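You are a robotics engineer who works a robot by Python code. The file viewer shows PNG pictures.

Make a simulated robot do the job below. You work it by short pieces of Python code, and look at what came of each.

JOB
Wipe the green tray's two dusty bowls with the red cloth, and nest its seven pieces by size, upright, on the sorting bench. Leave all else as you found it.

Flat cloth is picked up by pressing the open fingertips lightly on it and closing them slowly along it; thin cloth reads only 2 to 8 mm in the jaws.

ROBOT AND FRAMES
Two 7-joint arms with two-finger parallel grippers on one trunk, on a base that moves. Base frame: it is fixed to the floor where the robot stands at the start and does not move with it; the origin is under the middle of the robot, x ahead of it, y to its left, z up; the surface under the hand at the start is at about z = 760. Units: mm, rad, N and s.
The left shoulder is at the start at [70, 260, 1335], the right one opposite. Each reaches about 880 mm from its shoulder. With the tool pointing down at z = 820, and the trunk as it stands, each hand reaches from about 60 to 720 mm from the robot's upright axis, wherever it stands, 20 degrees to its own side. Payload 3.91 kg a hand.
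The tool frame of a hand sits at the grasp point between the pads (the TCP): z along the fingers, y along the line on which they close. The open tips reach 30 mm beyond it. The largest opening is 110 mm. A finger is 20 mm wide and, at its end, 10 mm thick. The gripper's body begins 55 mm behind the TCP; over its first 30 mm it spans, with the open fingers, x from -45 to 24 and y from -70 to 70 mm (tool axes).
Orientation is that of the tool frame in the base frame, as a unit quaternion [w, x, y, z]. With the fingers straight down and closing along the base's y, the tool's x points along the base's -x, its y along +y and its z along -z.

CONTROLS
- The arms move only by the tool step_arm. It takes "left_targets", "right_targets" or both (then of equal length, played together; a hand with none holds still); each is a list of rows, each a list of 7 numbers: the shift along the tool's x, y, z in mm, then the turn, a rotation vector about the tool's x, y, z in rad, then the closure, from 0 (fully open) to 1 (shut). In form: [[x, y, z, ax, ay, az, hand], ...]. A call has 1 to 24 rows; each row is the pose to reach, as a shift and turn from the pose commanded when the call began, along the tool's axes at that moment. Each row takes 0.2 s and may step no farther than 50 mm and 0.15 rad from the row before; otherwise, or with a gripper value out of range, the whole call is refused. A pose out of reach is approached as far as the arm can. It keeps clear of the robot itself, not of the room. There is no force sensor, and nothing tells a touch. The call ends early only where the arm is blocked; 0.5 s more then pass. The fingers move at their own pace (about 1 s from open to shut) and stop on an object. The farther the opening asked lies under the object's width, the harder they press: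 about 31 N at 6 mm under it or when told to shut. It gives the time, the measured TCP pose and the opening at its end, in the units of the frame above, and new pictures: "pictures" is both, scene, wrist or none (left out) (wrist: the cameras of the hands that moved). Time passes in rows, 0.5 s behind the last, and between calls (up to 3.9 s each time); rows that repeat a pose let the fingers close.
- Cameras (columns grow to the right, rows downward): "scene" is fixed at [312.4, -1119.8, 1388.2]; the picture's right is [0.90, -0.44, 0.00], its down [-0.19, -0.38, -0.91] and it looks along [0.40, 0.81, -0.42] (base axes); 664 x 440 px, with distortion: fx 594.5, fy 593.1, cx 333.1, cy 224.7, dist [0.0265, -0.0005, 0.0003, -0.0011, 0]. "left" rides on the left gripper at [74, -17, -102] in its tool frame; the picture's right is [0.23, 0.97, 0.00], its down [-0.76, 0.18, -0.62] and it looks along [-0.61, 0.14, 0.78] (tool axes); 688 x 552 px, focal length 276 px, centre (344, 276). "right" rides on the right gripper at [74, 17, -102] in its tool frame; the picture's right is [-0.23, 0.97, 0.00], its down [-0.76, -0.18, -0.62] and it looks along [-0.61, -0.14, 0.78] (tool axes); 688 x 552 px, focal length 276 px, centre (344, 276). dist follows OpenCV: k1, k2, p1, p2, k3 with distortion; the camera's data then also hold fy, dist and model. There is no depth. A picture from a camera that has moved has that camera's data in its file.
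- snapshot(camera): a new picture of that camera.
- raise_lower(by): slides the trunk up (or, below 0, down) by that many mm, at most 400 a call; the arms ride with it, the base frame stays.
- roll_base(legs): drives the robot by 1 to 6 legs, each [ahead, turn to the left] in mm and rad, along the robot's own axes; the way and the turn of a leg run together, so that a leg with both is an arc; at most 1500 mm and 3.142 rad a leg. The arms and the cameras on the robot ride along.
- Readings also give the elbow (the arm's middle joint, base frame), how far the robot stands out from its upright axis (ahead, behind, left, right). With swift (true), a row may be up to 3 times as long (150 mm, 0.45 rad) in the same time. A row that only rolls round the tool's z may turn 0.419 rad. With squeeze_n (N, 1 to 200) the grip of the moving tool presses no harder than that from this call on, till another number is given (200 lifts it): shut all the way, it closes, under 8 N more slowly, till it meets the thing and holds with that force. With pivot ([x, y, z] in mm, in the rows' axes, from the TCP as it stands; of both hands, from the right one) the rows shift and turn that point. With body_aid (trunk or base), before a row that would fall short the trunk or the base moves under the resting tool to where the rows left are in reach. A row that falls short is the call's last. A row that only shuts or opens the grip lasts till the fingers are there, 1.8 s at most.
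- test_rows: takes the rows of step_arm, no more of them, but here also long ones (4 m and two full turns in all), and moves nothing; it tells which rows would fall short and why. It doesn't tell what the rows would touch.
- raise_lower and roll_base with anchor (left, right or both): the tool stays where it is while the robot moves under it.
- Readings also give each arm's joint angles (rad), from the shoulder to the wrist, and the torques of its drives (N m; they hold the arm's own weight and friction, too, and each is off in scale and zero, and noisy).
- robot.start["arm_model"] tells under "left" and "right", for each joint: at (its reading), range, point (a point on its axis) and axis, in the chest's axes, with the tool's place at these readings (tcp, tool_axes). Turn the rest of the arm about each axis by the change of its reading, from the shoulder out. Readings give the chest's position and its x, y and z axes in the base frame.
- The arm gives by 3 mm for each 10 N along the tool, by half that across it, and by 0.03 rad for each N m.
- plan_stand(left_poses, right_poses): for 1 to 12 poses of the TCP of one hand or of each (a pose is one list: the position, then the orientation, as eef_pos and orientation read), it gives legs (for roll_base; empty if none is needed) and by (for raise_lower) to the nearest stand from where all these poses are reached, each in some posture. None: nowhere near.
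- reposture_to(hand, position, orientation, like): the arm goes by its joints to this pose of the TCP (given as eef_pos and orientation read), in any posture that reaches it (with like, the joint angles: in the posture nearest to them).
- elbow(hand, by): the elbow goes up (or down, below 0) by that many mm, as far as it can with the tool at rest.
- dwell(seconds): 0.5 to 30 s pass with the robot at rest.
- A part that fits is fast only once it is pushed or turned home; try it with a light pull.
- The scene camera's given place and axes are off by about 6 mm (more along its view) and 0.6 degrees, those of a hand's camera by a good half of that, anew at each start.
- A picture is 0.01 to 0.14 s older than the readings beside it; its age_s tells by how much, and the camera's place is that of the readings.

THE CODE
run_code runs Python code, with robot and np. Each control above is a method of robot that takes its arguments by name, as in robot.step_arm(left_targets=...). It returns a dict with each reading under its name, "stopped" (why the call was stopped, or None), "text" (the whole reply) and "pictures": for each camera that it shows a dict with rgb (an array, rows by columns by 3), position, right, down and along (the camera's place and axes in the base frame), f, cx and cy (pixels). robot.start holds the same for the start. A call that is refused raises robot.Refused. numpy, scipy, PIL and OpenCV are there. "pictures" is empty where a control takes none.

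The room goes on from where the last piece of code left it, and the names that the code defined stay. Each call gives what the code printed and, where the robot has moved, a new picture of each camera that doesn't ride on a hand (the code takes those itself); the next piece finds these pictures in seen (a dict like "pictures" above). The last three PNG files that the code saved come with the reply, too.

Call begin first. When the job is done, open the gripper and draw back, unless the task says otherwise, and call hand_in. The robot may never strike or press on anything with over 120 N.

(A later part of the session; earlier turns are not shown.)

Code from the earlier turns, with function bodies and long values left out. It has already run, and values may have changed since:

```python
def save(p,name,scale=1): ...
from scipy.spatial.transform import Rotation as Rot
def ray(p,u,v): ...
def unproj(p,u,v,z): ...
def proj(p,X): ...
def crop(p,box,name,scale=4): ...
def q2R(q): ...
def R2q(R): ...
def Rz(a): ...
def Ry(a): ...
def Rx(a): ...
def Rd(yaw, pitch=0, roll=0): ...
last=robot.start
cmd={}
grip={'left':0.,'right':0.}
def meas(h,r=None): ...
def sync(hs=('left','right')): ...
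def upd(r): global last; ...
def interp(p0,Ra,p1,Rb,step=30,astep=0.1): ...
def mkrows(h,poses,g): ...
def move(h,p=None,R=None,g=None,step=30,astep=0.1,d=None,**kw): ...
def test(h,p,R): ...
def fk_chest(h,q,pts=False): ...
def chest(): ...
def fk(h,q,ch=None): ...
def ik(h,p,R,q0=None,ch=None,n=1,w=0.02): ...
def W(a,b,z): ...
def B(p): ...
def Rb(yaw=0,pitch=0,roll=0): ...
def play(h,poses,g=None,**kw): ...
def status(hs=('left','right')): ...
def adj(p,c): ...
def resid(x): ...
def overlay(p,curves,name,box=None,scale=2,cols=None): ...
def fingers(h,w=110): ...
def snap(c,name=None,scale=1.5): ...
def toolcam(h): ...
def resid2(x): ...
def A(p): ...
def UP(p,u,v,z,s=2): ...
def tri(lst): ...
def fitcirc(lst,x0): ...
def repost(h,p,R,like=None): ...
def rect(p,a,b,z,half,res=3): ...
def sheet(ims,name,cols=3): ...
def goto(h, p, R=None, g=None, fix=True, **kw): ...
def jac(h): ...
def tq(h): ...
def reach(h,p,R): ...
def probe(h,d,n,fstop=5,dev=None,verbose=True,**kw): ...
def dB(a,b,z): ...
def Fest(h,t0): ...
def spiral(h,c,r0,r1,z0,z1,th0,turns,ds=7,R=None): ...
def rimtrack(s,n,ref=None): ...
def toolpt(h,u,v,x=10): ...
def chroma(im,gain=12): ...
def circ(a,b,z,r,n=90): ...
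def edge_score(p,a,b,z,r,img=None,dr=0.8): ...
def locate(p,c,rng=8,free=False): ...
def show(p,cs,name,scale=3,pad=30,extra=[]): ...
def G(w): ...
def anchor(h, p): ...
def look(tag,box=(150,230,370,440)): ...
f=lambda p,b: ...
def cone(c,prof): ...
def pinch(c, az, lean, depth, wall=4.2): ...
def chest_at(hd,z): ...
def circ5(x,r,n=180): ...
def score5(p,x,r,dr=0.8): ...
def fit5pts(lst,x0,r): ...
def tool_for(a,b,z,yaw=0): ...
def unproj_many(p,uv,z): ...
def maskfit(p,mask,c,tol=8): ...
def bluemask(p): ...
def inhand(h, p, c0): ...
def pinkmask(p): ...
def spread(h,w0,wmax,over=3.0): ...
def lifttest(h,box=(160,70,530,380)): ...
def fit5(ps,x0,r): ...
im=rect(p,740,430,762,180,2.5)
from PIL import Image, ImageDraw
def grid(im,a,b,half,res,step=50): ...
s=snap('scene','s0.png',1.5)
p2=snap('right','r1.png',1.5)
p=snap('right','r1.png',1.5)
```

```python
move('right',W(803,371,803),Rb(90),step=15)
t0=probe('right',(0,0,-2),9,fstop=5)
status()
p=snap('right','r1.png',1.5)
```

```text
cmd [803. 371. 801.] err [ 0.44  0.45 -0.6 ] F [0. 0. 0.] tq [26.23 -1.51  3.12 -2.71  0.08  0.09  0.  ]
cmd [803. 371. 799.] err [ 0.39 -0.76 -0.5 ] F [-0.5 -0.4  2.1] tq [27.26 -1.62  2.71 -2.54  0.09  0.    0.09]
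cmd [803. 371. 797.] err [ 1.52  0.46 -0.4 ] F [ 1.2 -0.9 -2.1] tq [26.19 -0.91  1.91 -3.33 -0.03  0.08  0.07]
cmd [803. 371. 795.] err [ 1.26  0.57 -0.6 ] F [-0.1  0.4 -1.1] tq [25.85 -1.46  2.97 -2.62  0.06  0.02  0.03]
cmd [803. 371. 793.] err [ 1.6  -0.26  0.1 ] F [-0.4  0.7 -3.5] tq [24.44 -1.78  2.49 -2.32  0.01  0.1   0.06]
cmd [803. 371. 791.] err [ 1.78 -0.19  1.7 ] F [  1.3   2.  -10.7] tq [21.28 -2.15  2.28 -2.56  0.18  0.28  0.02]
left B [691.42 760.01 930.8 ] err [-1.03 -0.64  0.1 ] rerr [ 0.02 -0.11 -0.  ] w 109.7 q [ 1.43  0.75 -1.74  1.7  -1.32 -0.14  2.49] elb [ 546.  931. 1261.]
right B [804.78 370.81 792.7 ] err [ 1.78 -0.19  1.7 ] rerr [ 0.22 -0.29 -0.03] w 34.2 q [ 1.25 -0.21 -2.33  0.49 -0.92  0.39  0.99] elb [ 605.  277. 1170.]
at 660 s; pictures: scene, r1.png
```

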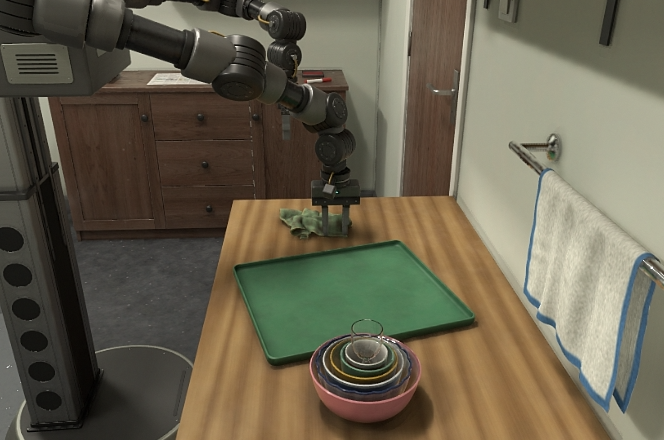

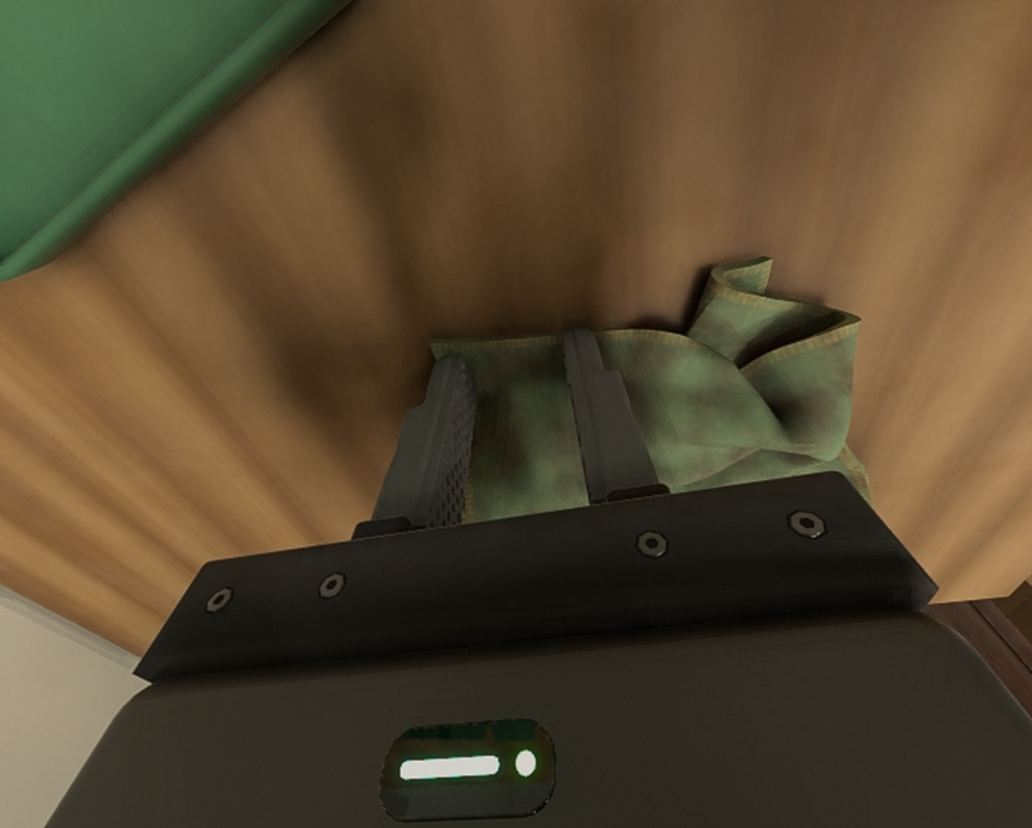

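```python
move('right',d=(0,0,1))
play('right',[cmd['right']]*9,list(np.linspace(G(34),1,7))+[1,1])
print(last['right_gripper_width'] if 'right_gripper_width' in last else '')
move('right',W(800,345,815),step=10)
status()
p=snap('right','r1.png',1.5)
```

```text
3.6
left B [692.89 759.85 930.8 ] err [ 0.43 -0.79  0.1 ] rerr [0. 0. 0.] w 109.7 q [ 1.43  0.75 -1.74  1.7  -1.32 -0.14  2.49] elb [ 546.  933. 1258.]
right B [801.39 344.02 813.6 ] err [ 1.39 -0.98 -1.4 ] rerr [ 0.67 -0.03 -0.13] w 3.6 q [ 1.33 -0.06 -2.19  0.77 -0.96  0.24  1.01] elb [ 636.  223. 1198.]
at 666 s; pictures: scene, r1.png
```

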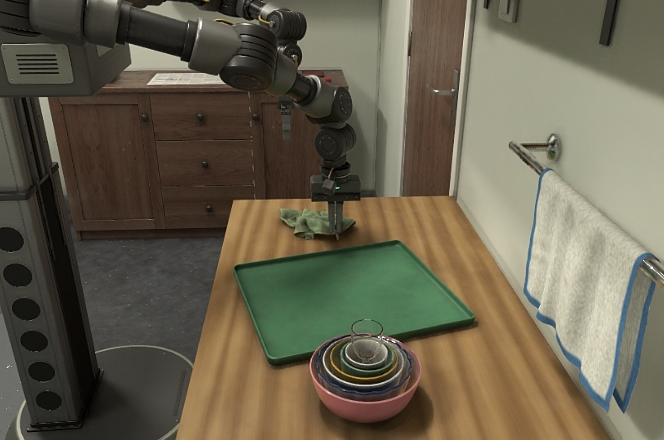

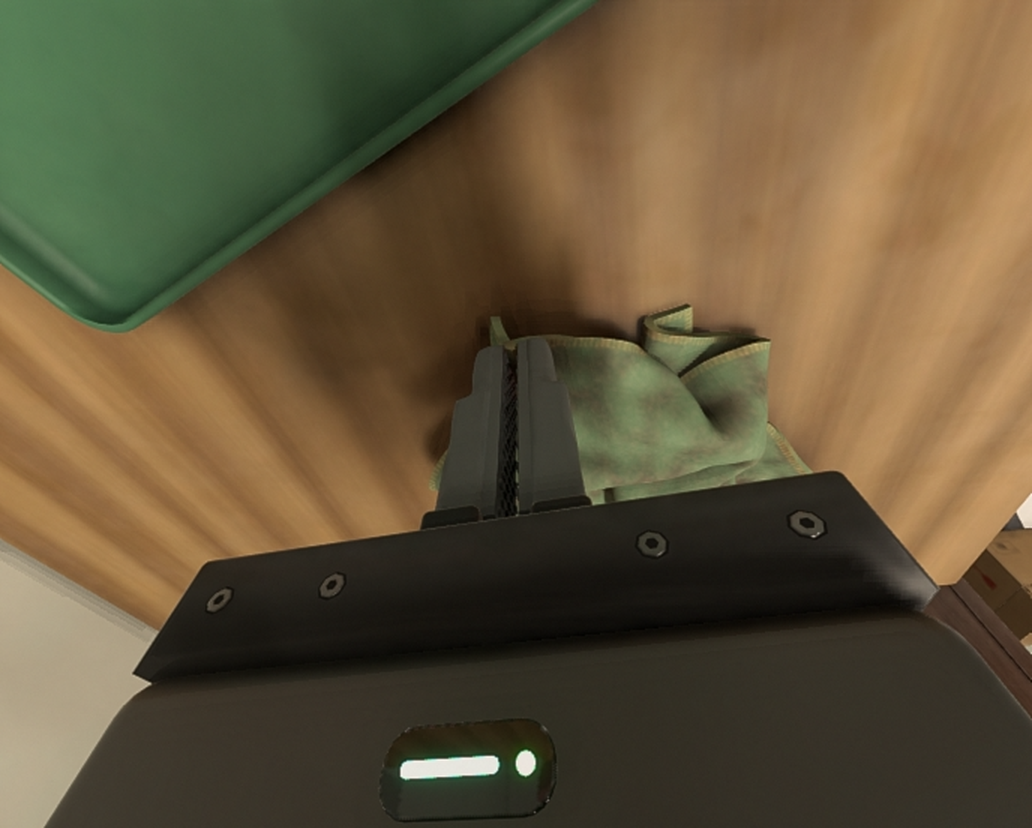

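```python
move('right',W(800,310,820),step=10)
move('left',W(760,600,900),Rb(-90),g=G(34),astep=0.14)
move('left',W(785,530,860))
status()
p=snap('left','l1.png',1.5)
grid(rect(p,770,450,762,130,3.4),770,450,130,3.4,25).save('g1.png')
```

```text
left B [784.05 529.95 861.  ] err [-0.95 -0.05  1.  ] rerr [-0.    0.   -0.03] w 33.8 q [ 1.4   0.01 -2.03  0.96 -1.09  0.11  0.99] elb [ 629.  674. 1231.]
right B [800.71 310.13 819.3 ] err [ 0.71  0.13 -0.7 ] rerr [ 0.57  0.03 -0.13] w 3.6 q [ 1.35  0.04 -2.17  0.87 -0.95  0.2   0.99] elb [ 636.  188. 1210.]
at 671 s; pictures: scene, l1.png, g1.png
```

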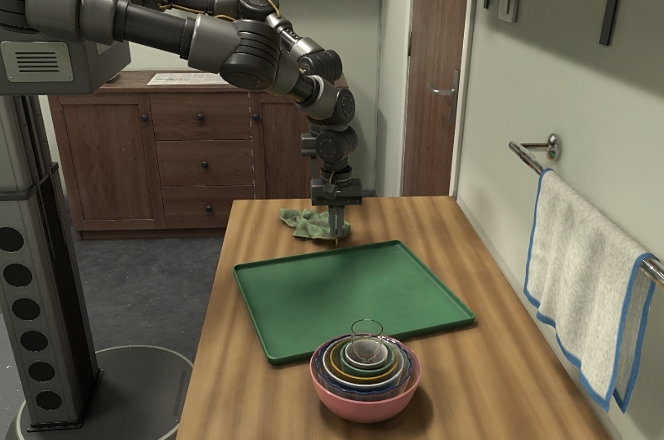

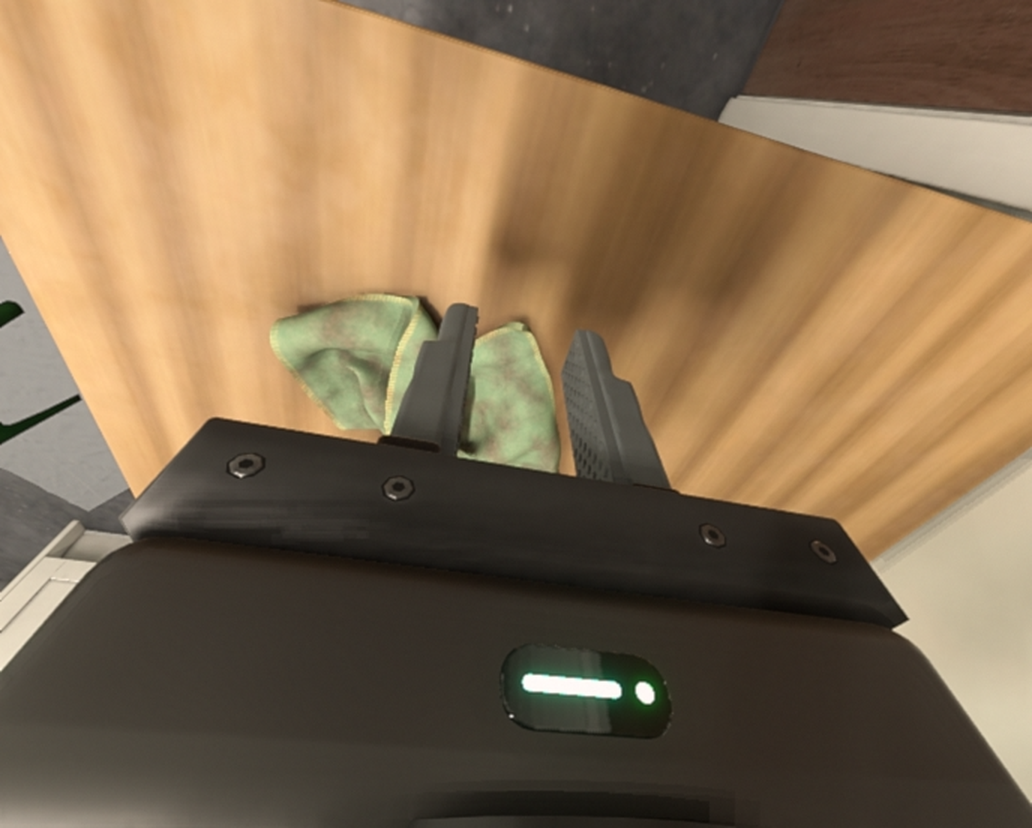

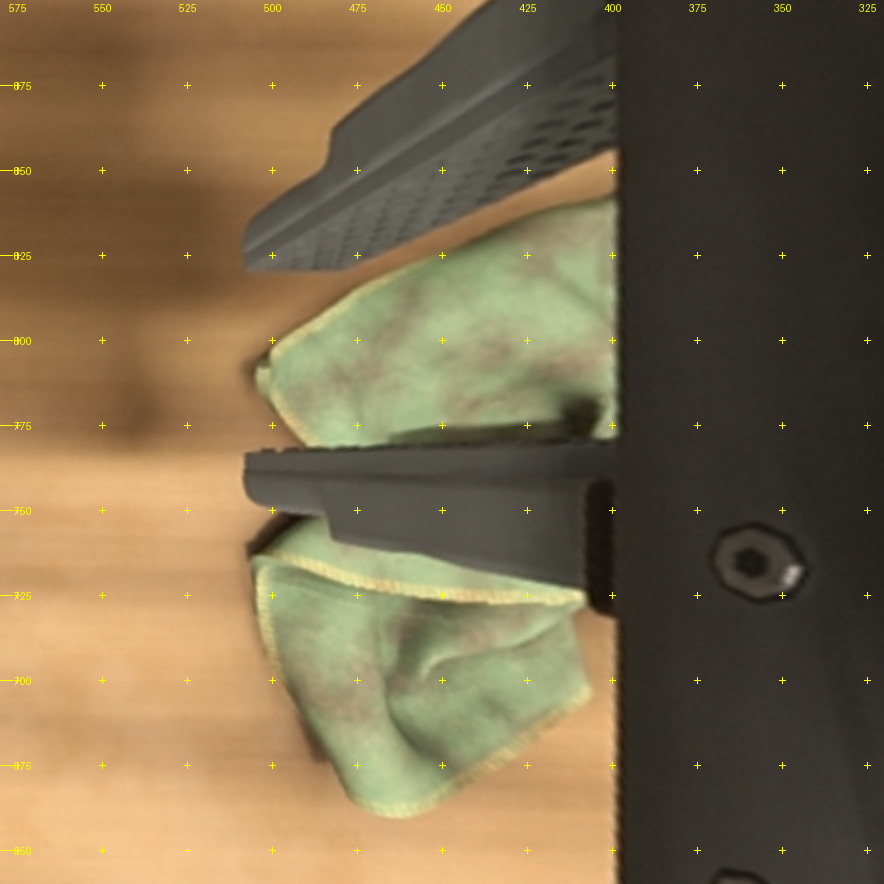

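```python
move('left',W(791,482,830),g=G(28),step=20)
move('left',W(791,482,803),step=15)
t0=probe('left',(0,0,-2),9,fstop=5)
status()
p=snap('left','l1.png',1.5)
```

```text
cmd [791. 482. 801.] err [-1.94 -0.91  1.7 ] F [0. 0. 0.] tq [18.34 -3.41  3.49 -3.26  0.12  0.04 -0.01]
cmd [791. 482. 799.] err [-1.29 -1.18  2.1 ] F [-1.1  0.8  0.8] tq [18.27 -2.72  3.88 -2.82 -0.08  0.03 -0.04]
cmd [791. 482. 797.] err [-1.7  -1.24  2.3 ] F [ 0.2 -0.2 -1.8] tq [17.42 -3.26  3.26 -2.95  0.02 -0.02  0.  ]
cmd [791. 482. 795.] err [-1.57 -1.29  1.1 ] F [ 1.5 -1.3 -1.6] tq [17.72 -4.48  2.65 -4.05  0.12  0.12  0.05]
cmd [791. 482. 793.] err [-0.17 -1.26  1.9 ] F [ 1.5 -1.4 -1.8] tq [17.58 -4.52  2.79 -3.97  0.12  0.09  0.12]
cmd [791. 482. 791.] err [-1.11 -0.03  1.8 ] F [ 1.1 -0.7 -3.9] tq [16.35 -3.78  2.54 -3.56  0.06  0.14 -0.04]
cmd [791. 482. 789.] err [-0.63 -1.99  3.2 ] F [ 4.2 -2.1 -8.6] tq [15.27 -4.25  2.11 -4.37  0.6   0.02 -0.01]
left B [790.37 480.01 792.2 ] err [-0.63 -1.99  3.2 ] rerr [-0.03  0.16 -0.13] w 28.0 q [ 1.19 -0.32 -2.36  0.32 -0.96  0.45  0.9 ] elb [ 581.  558. 1159.]
right B [800.37 309.88 819.5 ] err [ 0.37 -0.12 -0.5 ] rerr [ 0.57  0.03 -0.13] w 3.6 q [ 1.35  0.04 -2.17  0.87 -0.95  0.2   0.99] elb [ 636.  188. 1210.]
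at 677 s; pictures: scene, l1.png
```

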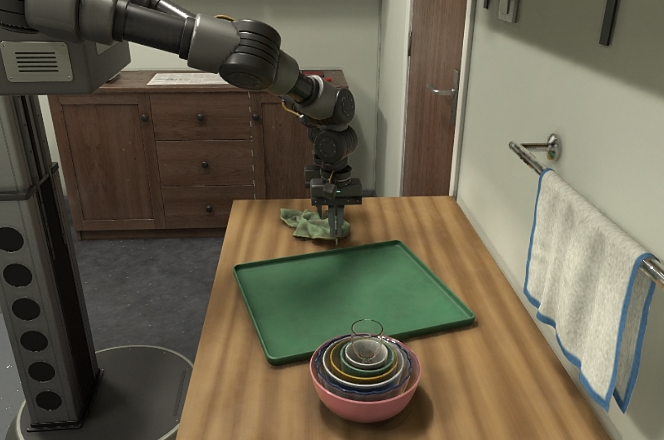

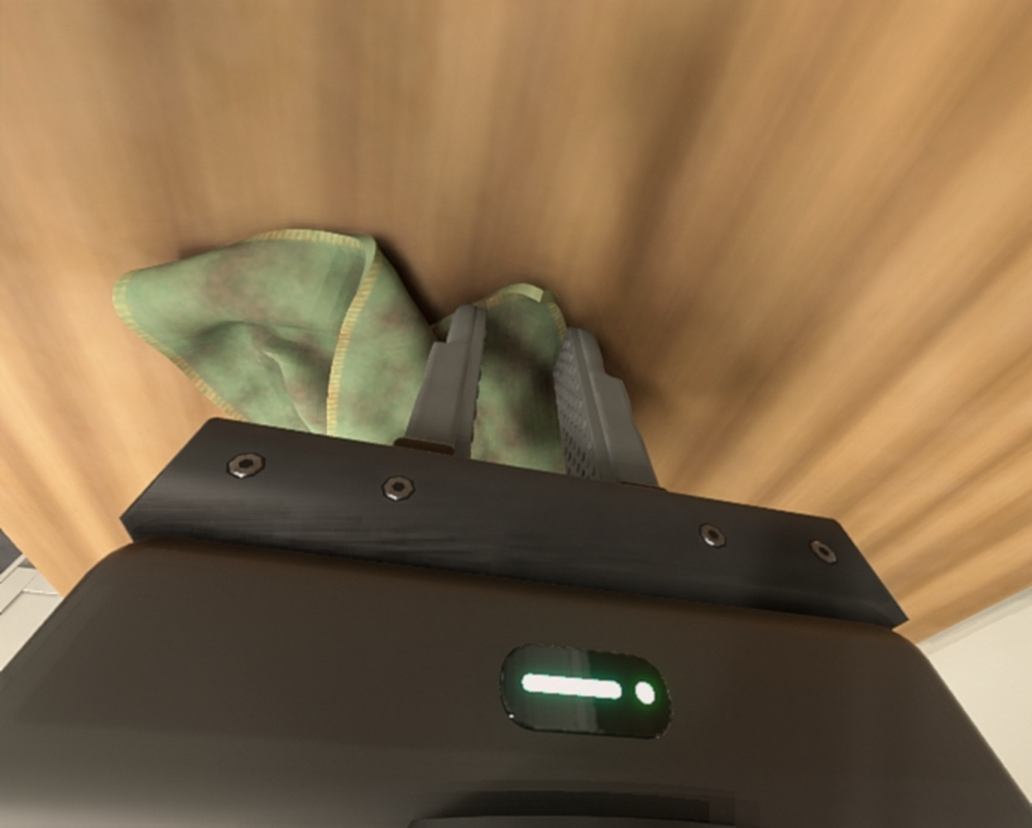

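```python
move('left',d=(0,0,0.7))
play('left',[cmd['left']]*9,list(np.linspace(G(28),1,7))+[1,1])
move('left',W(798,500,819),step=10)
status()
p=snap('left','l1.png',1.5)
```

```text
left B [796.95 498.49 819.2 ] err [-1.05 -1.51  0.2 ] rerr [ 0.03 -0.16 -0.13] w 3.2 q [ 1.27 -0.18 -2.1   0.54 -1.06  0.22  0.83] elb [ 609.  601. 1190.]
right B [800.63 309.77 819.4 ] err [ 0.63 -0.23 -0.6 ] rerr [ 0.57  0.03 -0.13] w 3.6 q [ 1.35  0.04 -2.17  0.87 -0.95  0.2   0.99] elb [ 637.  188. 1210.]
at 682 s; pictures: scene, l1.png
```

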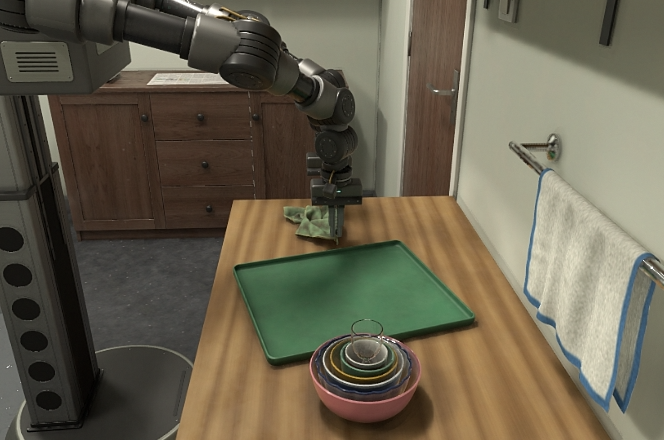

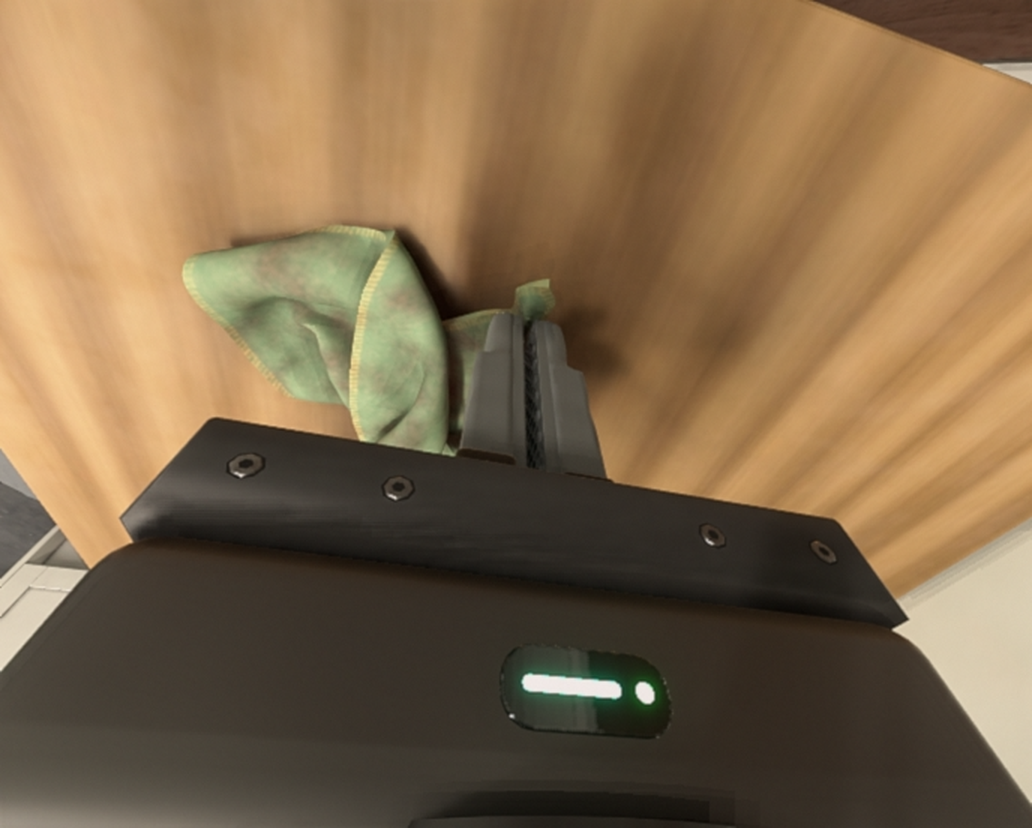

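```python
def both(pl,pr,Rl=None,Rr=None,step=20,gl=None,gr=None,astep=0.08):
    Rl=cmd['left'][1] if Rl is None else Rl; Rr=cmd['right'][1] if Rr is None else Rr
    n=max(len(interp(*cmd['left'],pl,Rl,step,astep)),len(interp(*cmd['right'],pr,Rr,step,astep)))
    def ip(h,p1,R1):
        p0,Ra=cmd[h]; rv=Rot.from_matrix(Ra.T@R1).as_rotvec()
        return [(p0+(p1-p0)*k/n,Ra@Rot.from_rotvec(rv*k/n).as_matrix()) for k in range(1,n+1)]
    return play2(ip('left',pl,Rl),ip('right',pr,Rr),gl,gr)
def play2(L,Rr,gl=None,gr=None,dry=False):
    gl=grip['left'] if gl is None else gl; gr=grip['right'] if gr is None else gr
    for i in range(0,len(L),24):
        l=L[i:i+24]; rr=Rr[i:i+24]
        kw=dict(left_targets=mkrows('left',l,gl),right_targets=mkrows('right',rr,gr))
        t=robot.test_rows(**kw)['text']
        if dry or t.count('every row is in reach')<1 or 'short' in t:
            print(t)
            if dry: return
            raise RuntimeError('not run')
        r=upd(robot.step_arm(**kw)); grip['left']=gl; grip['right']=gr
        extra=[k for k in r if k not in robot.start and 'allow a turn' not in k]
        for k in extra: print('  note:',k,r[k])
        if r.get('stopped') or any('short' in k or 'short' in str(r[k]) for k in extra):
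            sync(); raise RuntimeError('ended early')
        cmd['left']=l[-1]; cmd['right']=rr[-1]
both(W(780,540,860),W(780,340,860))
both(W(740,560,915),W(740,358,915))
status()
```

```text
left B [739.63 559.18 916.3 ] err [-0.37 -0.82  1.3 ] rerr [ 0.03 -0.16 -0.13] w 3.2 q [ 1.48  0.22 -1.9   1.41 -1.22 -0.04  1.17] elb [ 628.  751. 1266.]
right B [738.81 357.48 913.8 ] err [-1.19 -0.52 -1.2 ] rerr [ 0.64  0.13 -0.13] w 3.6 q [ 1.52  0.11 -2.01  1.38 -1.12  0.04  1.31] elb [ 649.  160. 1284.]
at 689 s; pictures: scene
```

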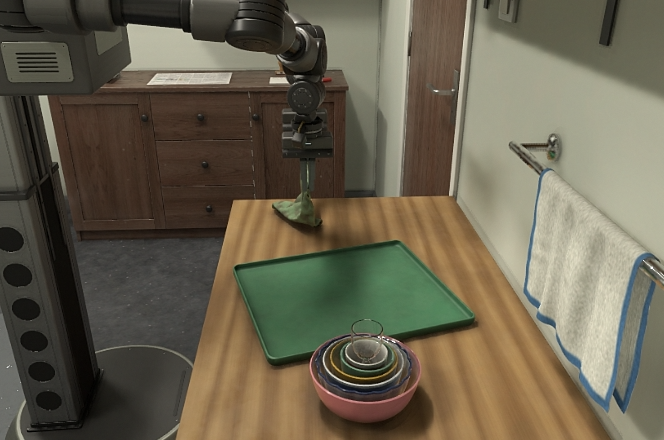

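```python
both(W(700,561,930),W(700,357,930))
r=upd(robot.raise_lower(by=110)); print(r['text'][:300])
upd(robot.dwell(seconds=1)); sync(); status()
p=snap('left','l1.png',1.2); p=snap('right','r1.png',1.2)
s=snap('scene'); crop(s,(200,60,400,260),'s1.png',4)
```

```text
time: 696.0
left_eef_pos: [859.2, 252.6, 1040.7]
left_orientation: [0.002, 0.831, 0.556, 0.001]
left_gripper_width: 3.2
left_joint angles: [1.492, 0.274, -1.866, 1.621, -1.255, -0.094, 1.314]
left_joint torques: [17.56, 0.32, 9.96, 0.75, -0.39, 0.13, 0.05]
left_elbow: [870.6, 477.7, 1383.4]
right_ee
left B [ 698.19  560.34 1042.1 ] err [0. 0. 0.] rerr [0. 0. 0.] w 3.2 q [ 1.49  0.27 -1.87  1.62 -1.26 -0.09  1.32] elb [ 628.  771. 1381.]
right B [ 700.8   357.13 1038.3 ] err [0. 0. 0.] rerr [0. 0. 0.] w 3.6 q [ 1.55  0.16 -1.97  1.59 -1.16 -0.03  1.46] elb [ 650.  146. 1396.]
at 698 s; pictures: scene, l1.png, r1.png, s1.png
```

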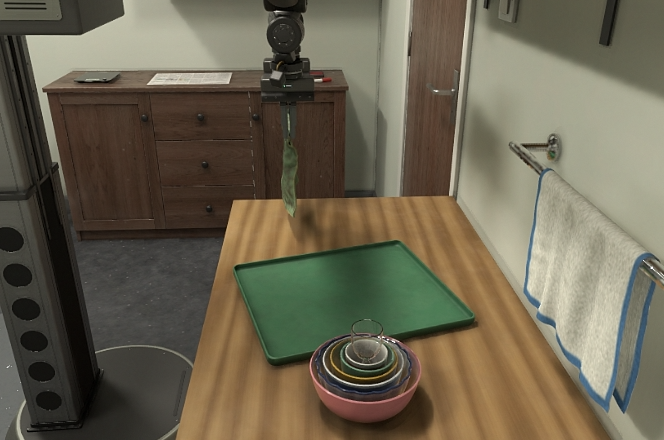

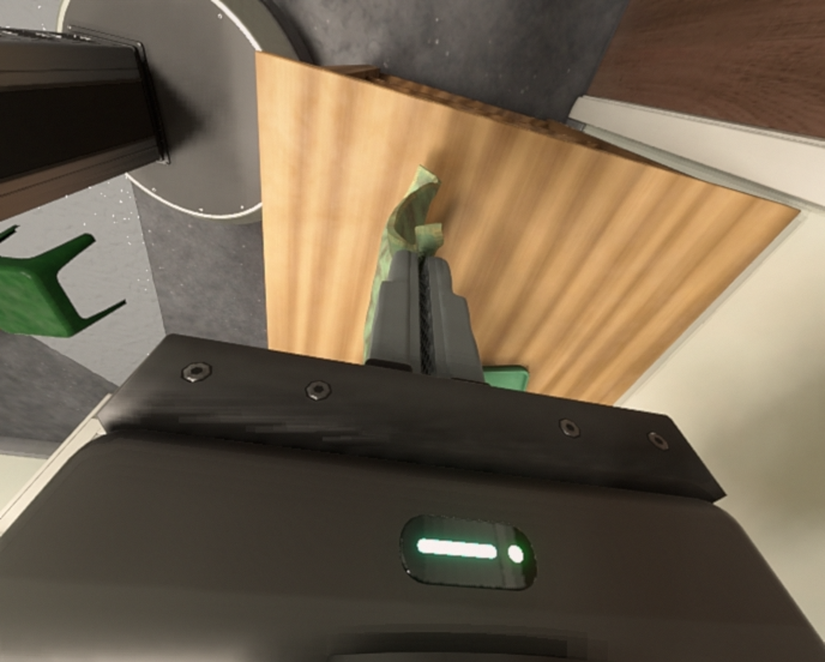

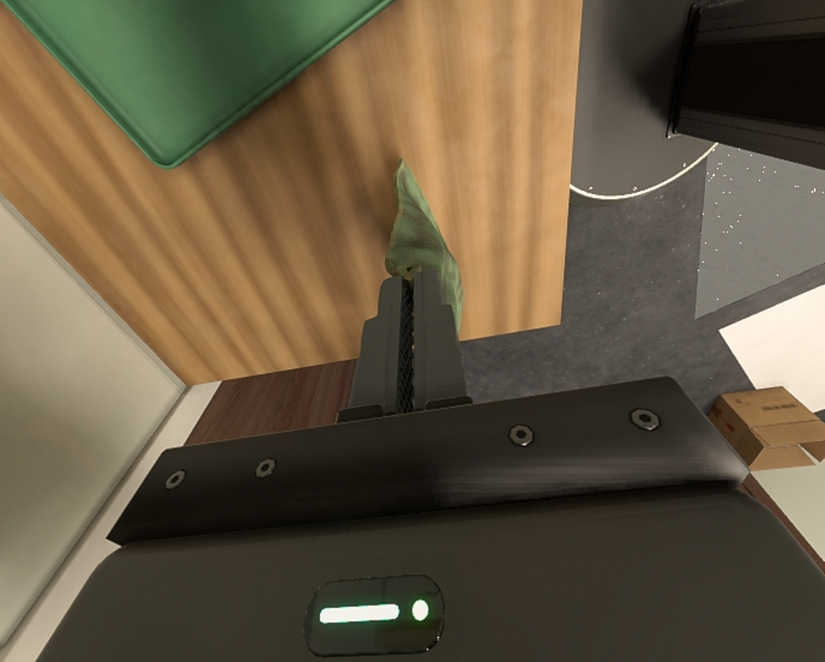

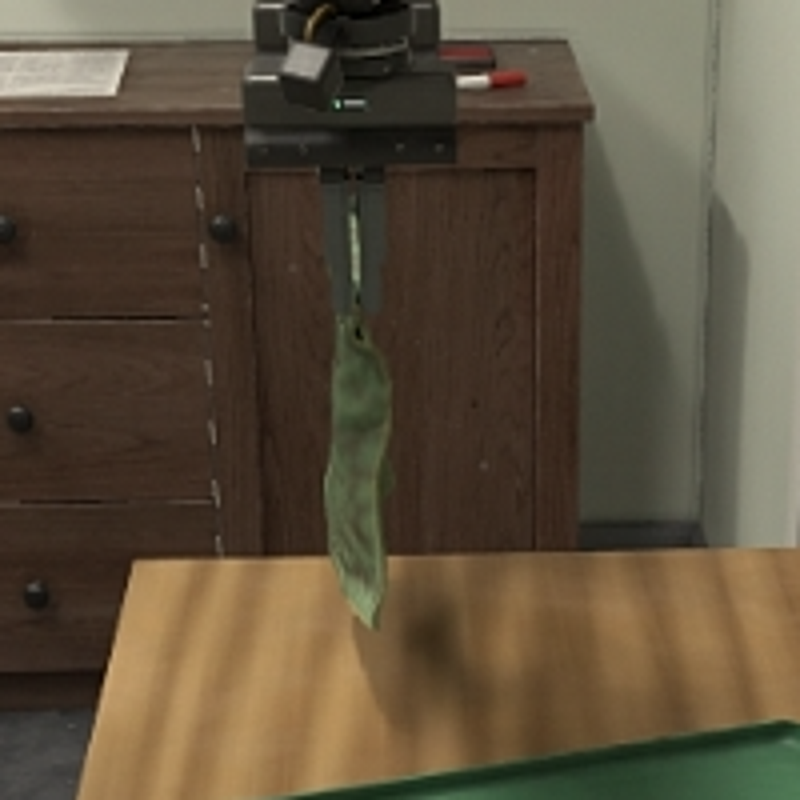

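```python
Rl,Rr_=Rb(-90),Rb(90)
both(W(556,562,1035),W(556,356,1035),Rl,Rr_,step=15)
upd(robot.dwell(seconds=1))
both(W(575,562,1005),W(575,356,1005),step=8)
both(W(680,562,920),W(680,356,920),step=10)
status()
p=snap('left','l1.png',1.2); p=snap('right','r1.png',1.2)
s=snap('scene'); crop(s,(200,60,400,260),'s1.png',4)
```

```text
left B [679.29 561.89 920.1 ] err [-0.71 -0.11  0.1 ] rerr [-0.16 -0.03  0.13] w 3.1 q [ 1.33  0.21 -2.07  1.45 -0.99 -0.17  1.23] elb [ 616.  747. 1318.]
right B [679.97 356.26 919.7 ] err [-0.03  0.26 -0.3 ] rerr [0.   0.   0.03] w 3.6 q [ 1.33  0.1  -2.09  1.41 -0.99 -0.15  1.35] elb [ 635.  165. 1316.]
at 711 s; pictures: scene, l1.png, r1.png, s1.png
```

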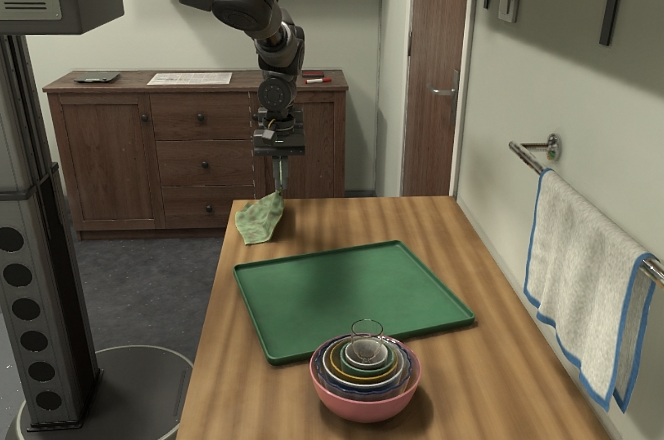

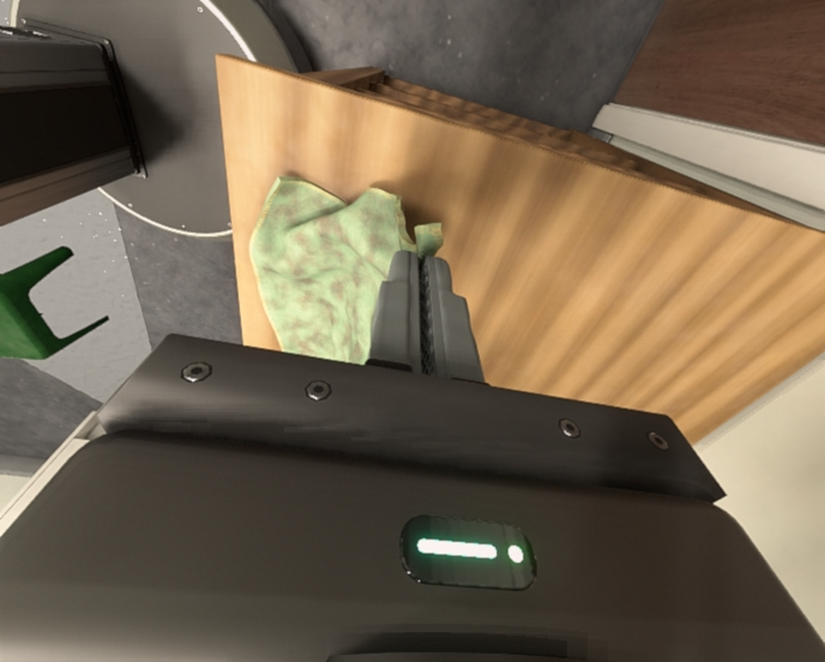

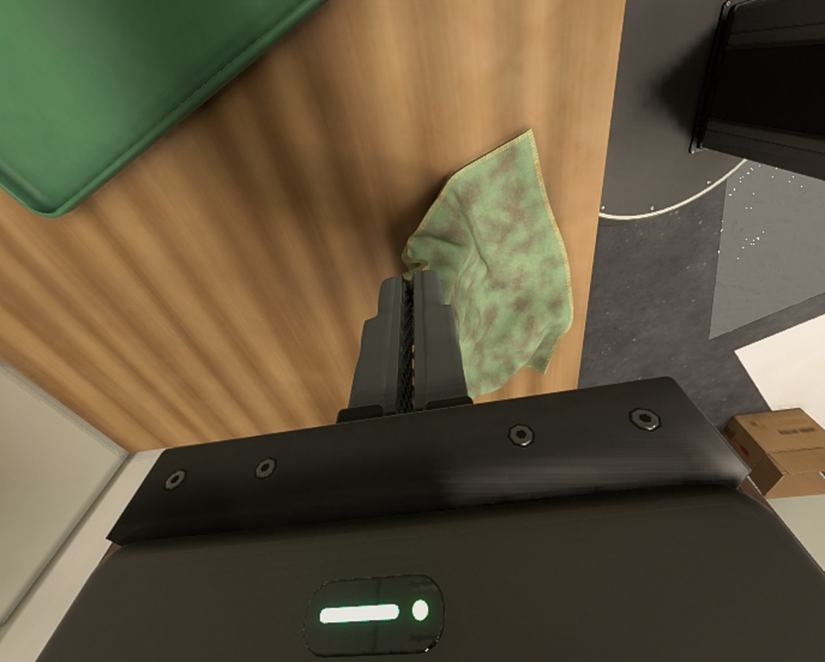

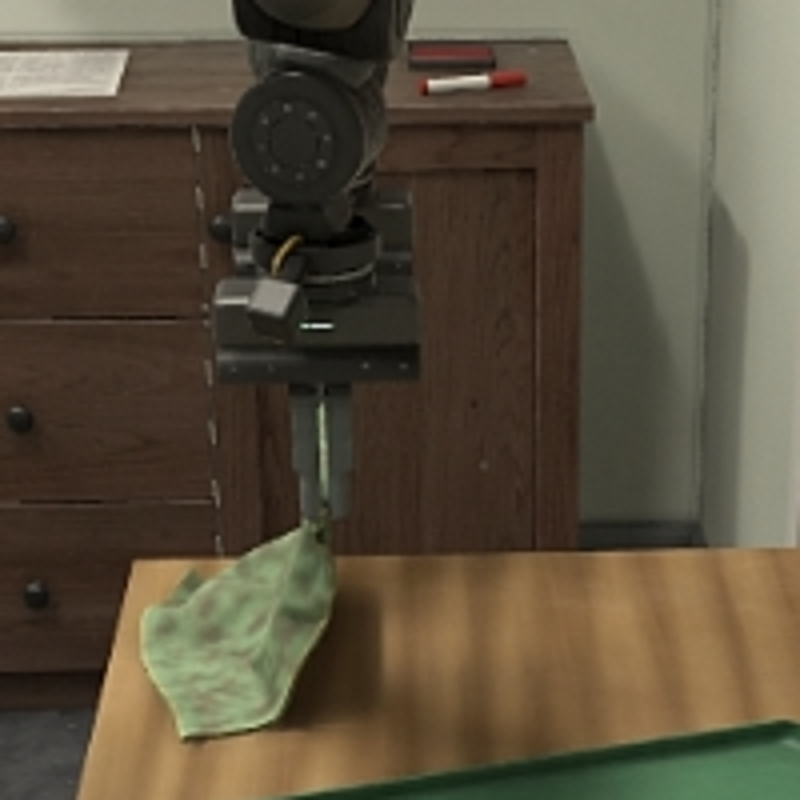

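```python
r=upd(robot.raise_lower(by=-120,anchor='both')); upd(robot.dwell(seconds=1)); sync(); status()
both(W(750,562,870),W(750,356,870),Rl,Rr_,step=10)
both(W(795,562,815),W(795,356,815),step=8)
status()
p=snap('left','l1.png',1.2); p2=snap('right','r1.png',1.2)
Image.fromarray(np.hstack([np.array(grid(rect(q,700,460,762,170,2),700,460,170,2)) for q in (p,p2)])).save('g1.png')
```

```text
left B [679.97 561.3  920.2 ] err [0. 0. 0.] rerr [0. 0. 0.] w 3.1 q [ 1.55  0.27 -1.98  1.72 -1.16 -0.08  1.41] elb [ 630.  768. 1279.]
right B [679.33 355.46 920.9 ] err [0. 0. 0.] rerr [0. 0. 0.] w 3.6 q [ 1.55  0.16 -1.99  1.68 -1.15 -0.06  1.53] elb [ 647.  143. 1284.]
left B [795.28 562.65 814.9 ] err [ 0.28  0.65 -0.1 ] rerr [ 0.13  0.19 -0.29] w 3.1 q [ 1.34  0.01 -2.13  0.83 -1.    0.18  0.91] elb [ 622.  676. 1201.]
right B [793.26 357.01 814.4 ] err [-1.74  1.01 -0.6 ] rerr [0.   0.   0.13] w 3.6 q [ 1.34 -0.07 -2.16  0.8  -0.99  0.2   1.02] elb [ 633.  229. 1198.]
at 724 s; pictures: scene, l1.png, r1.png, g1.png
```

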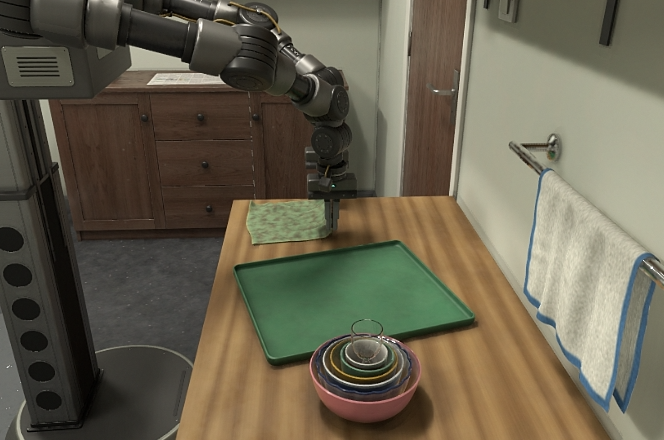

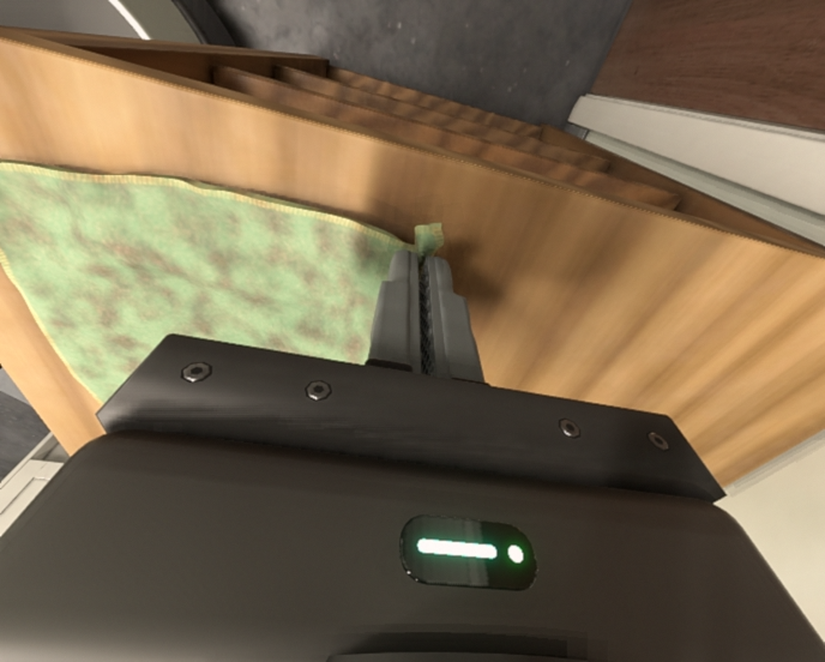

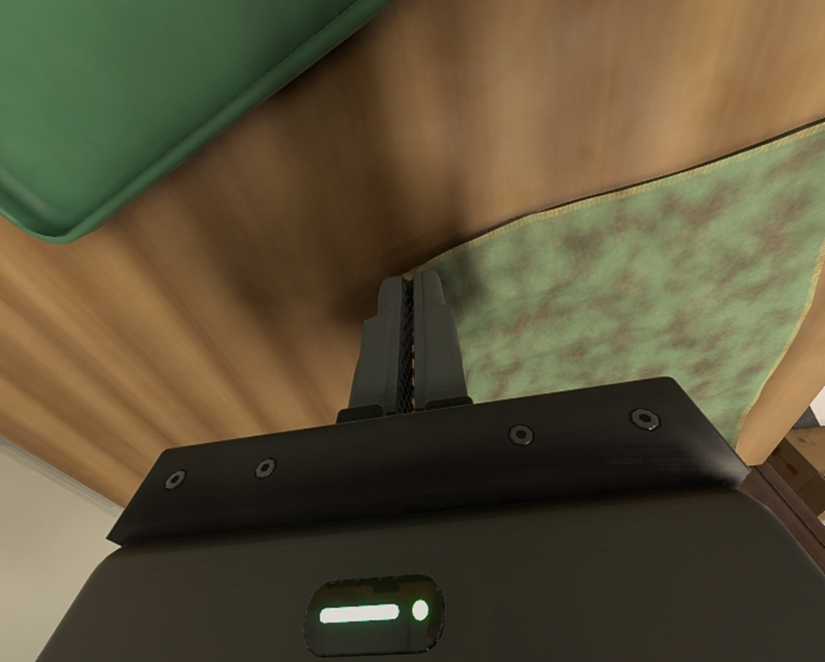

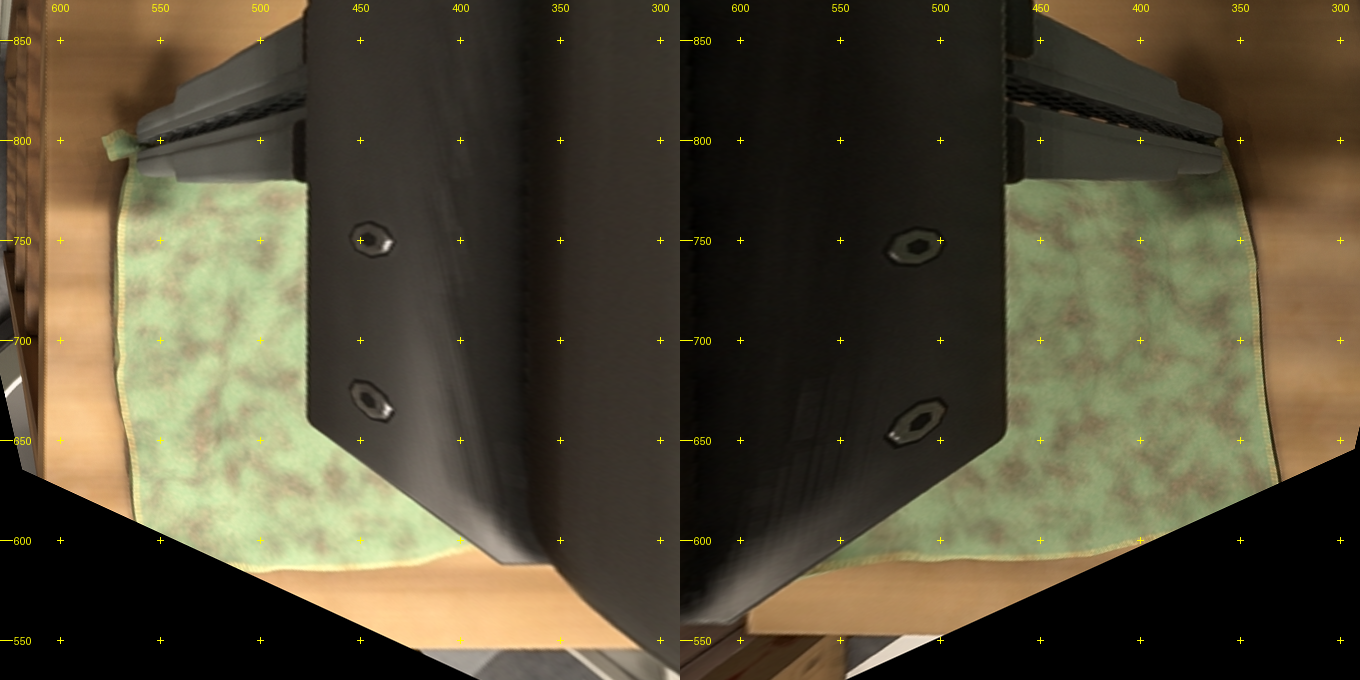

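```python
both(W(798,564,799),W(798,356,799),step=6)
play2([cmd['left']]*5,[cmd['right']]*5,G(40),G(40))
both(W(798,566,830),W(798,354,830),step=8)
both(W(760,640,920),W(760,290,920),step=25)
status()
p=snap('left','l1.png',1.2); p2=snap('right','r1.png',1.2)
Image.fromarray(np.hstack([np.array(grid(rect(q,700,460,762,170,2),700,460,170,2)) for q in (p,p2)])).save('g1.png')
```

```text
left B [761.22 639.37 921.1 ] err [ 1.22 -0.63  1.1 ] rerr [ 0.06  0.1  -0.13] w 39.6 q [ 1.56  0.35 -2.02  1.41 -1.12  0.07  1.05] elb [ 621.  801. 1287.]
right B [762.05 287.9  919.2 ] err [ 2.05 -2.1  -0.8 ] rerr [ 0.13 -0.22  0.03] w 40.6 q [ 1.57  0.25 -2.03  1.42 -1.11  0.06  1.2 ] elb [ 646.  109. 1290.]
at 734 s; pictures: scene, l1.png, r1.png, g1.png
```

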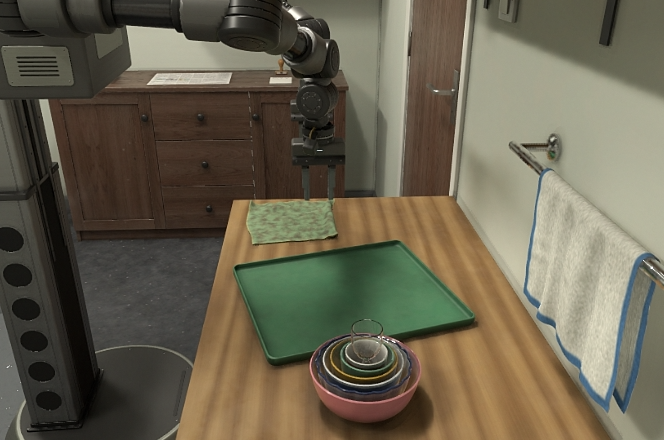

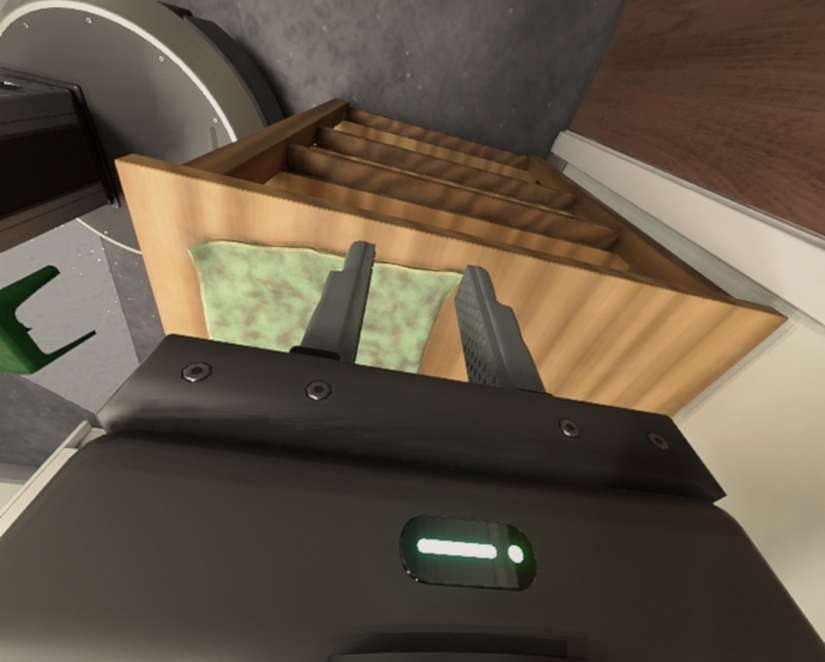

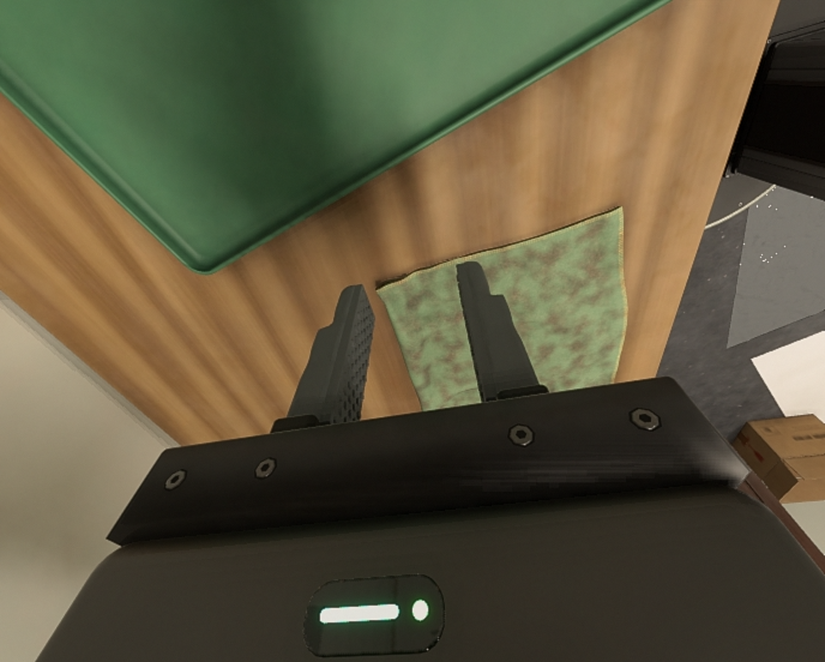

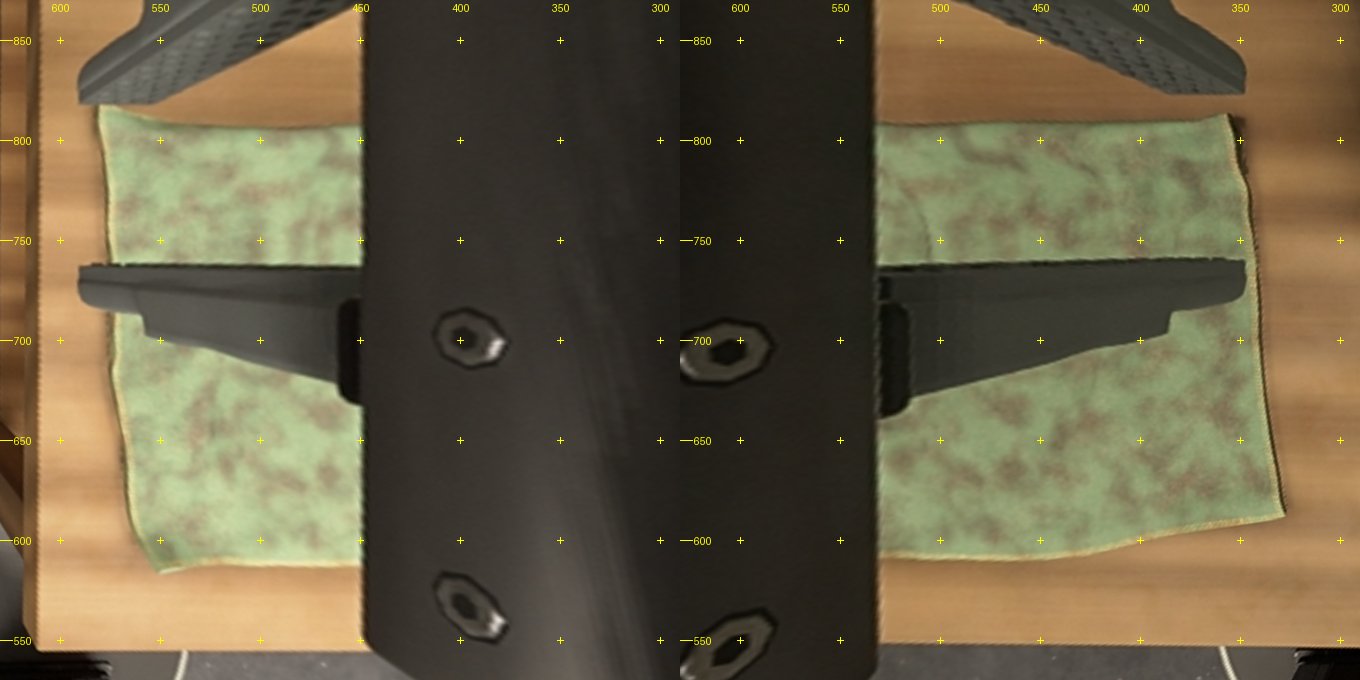

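```python
both(W(600,680,920),W(600,220,920),gl=0.0,gr=0.0,step=25)
upd(robot.raise_lower(by=100)); upd(robot.dwell(seconds=3)); sync(); status()
s=snap('scene')
a0=np.asarray(robot.start['pictures']['scene']['rgb']).astype(np.uint8); a1=np.asarray(s['rgb']).astype(np.uint8)
Image.fromarray(np.hstack([a0,a1])).resize((1992,660),Image.LANCZOS).save('cmp.png')
crop(s,(290,300,440,435),'nest.png',6)
```

```text
left B [ 601.33  681.88 1019.9 ] err [0. 0. 0.] rerr [0. 0. 0.] w 109.5 q [ 1.55  0.61 -2.05  2.09 -1.15 -0.25  1.4 ] elb [ 582.  889. 1388.]
right B [ 602.8   218.15 1021.3 ] err [0. 0. 0.] rerr [0. 0. 0.] w 110.0 q [ 1.55  0.54 -2.06  2.12 -1.14 -0.27  1.56] elb [ 615.    6. 1390.]
at 740 s; pictures: scene, cmp.png, nest.png
```

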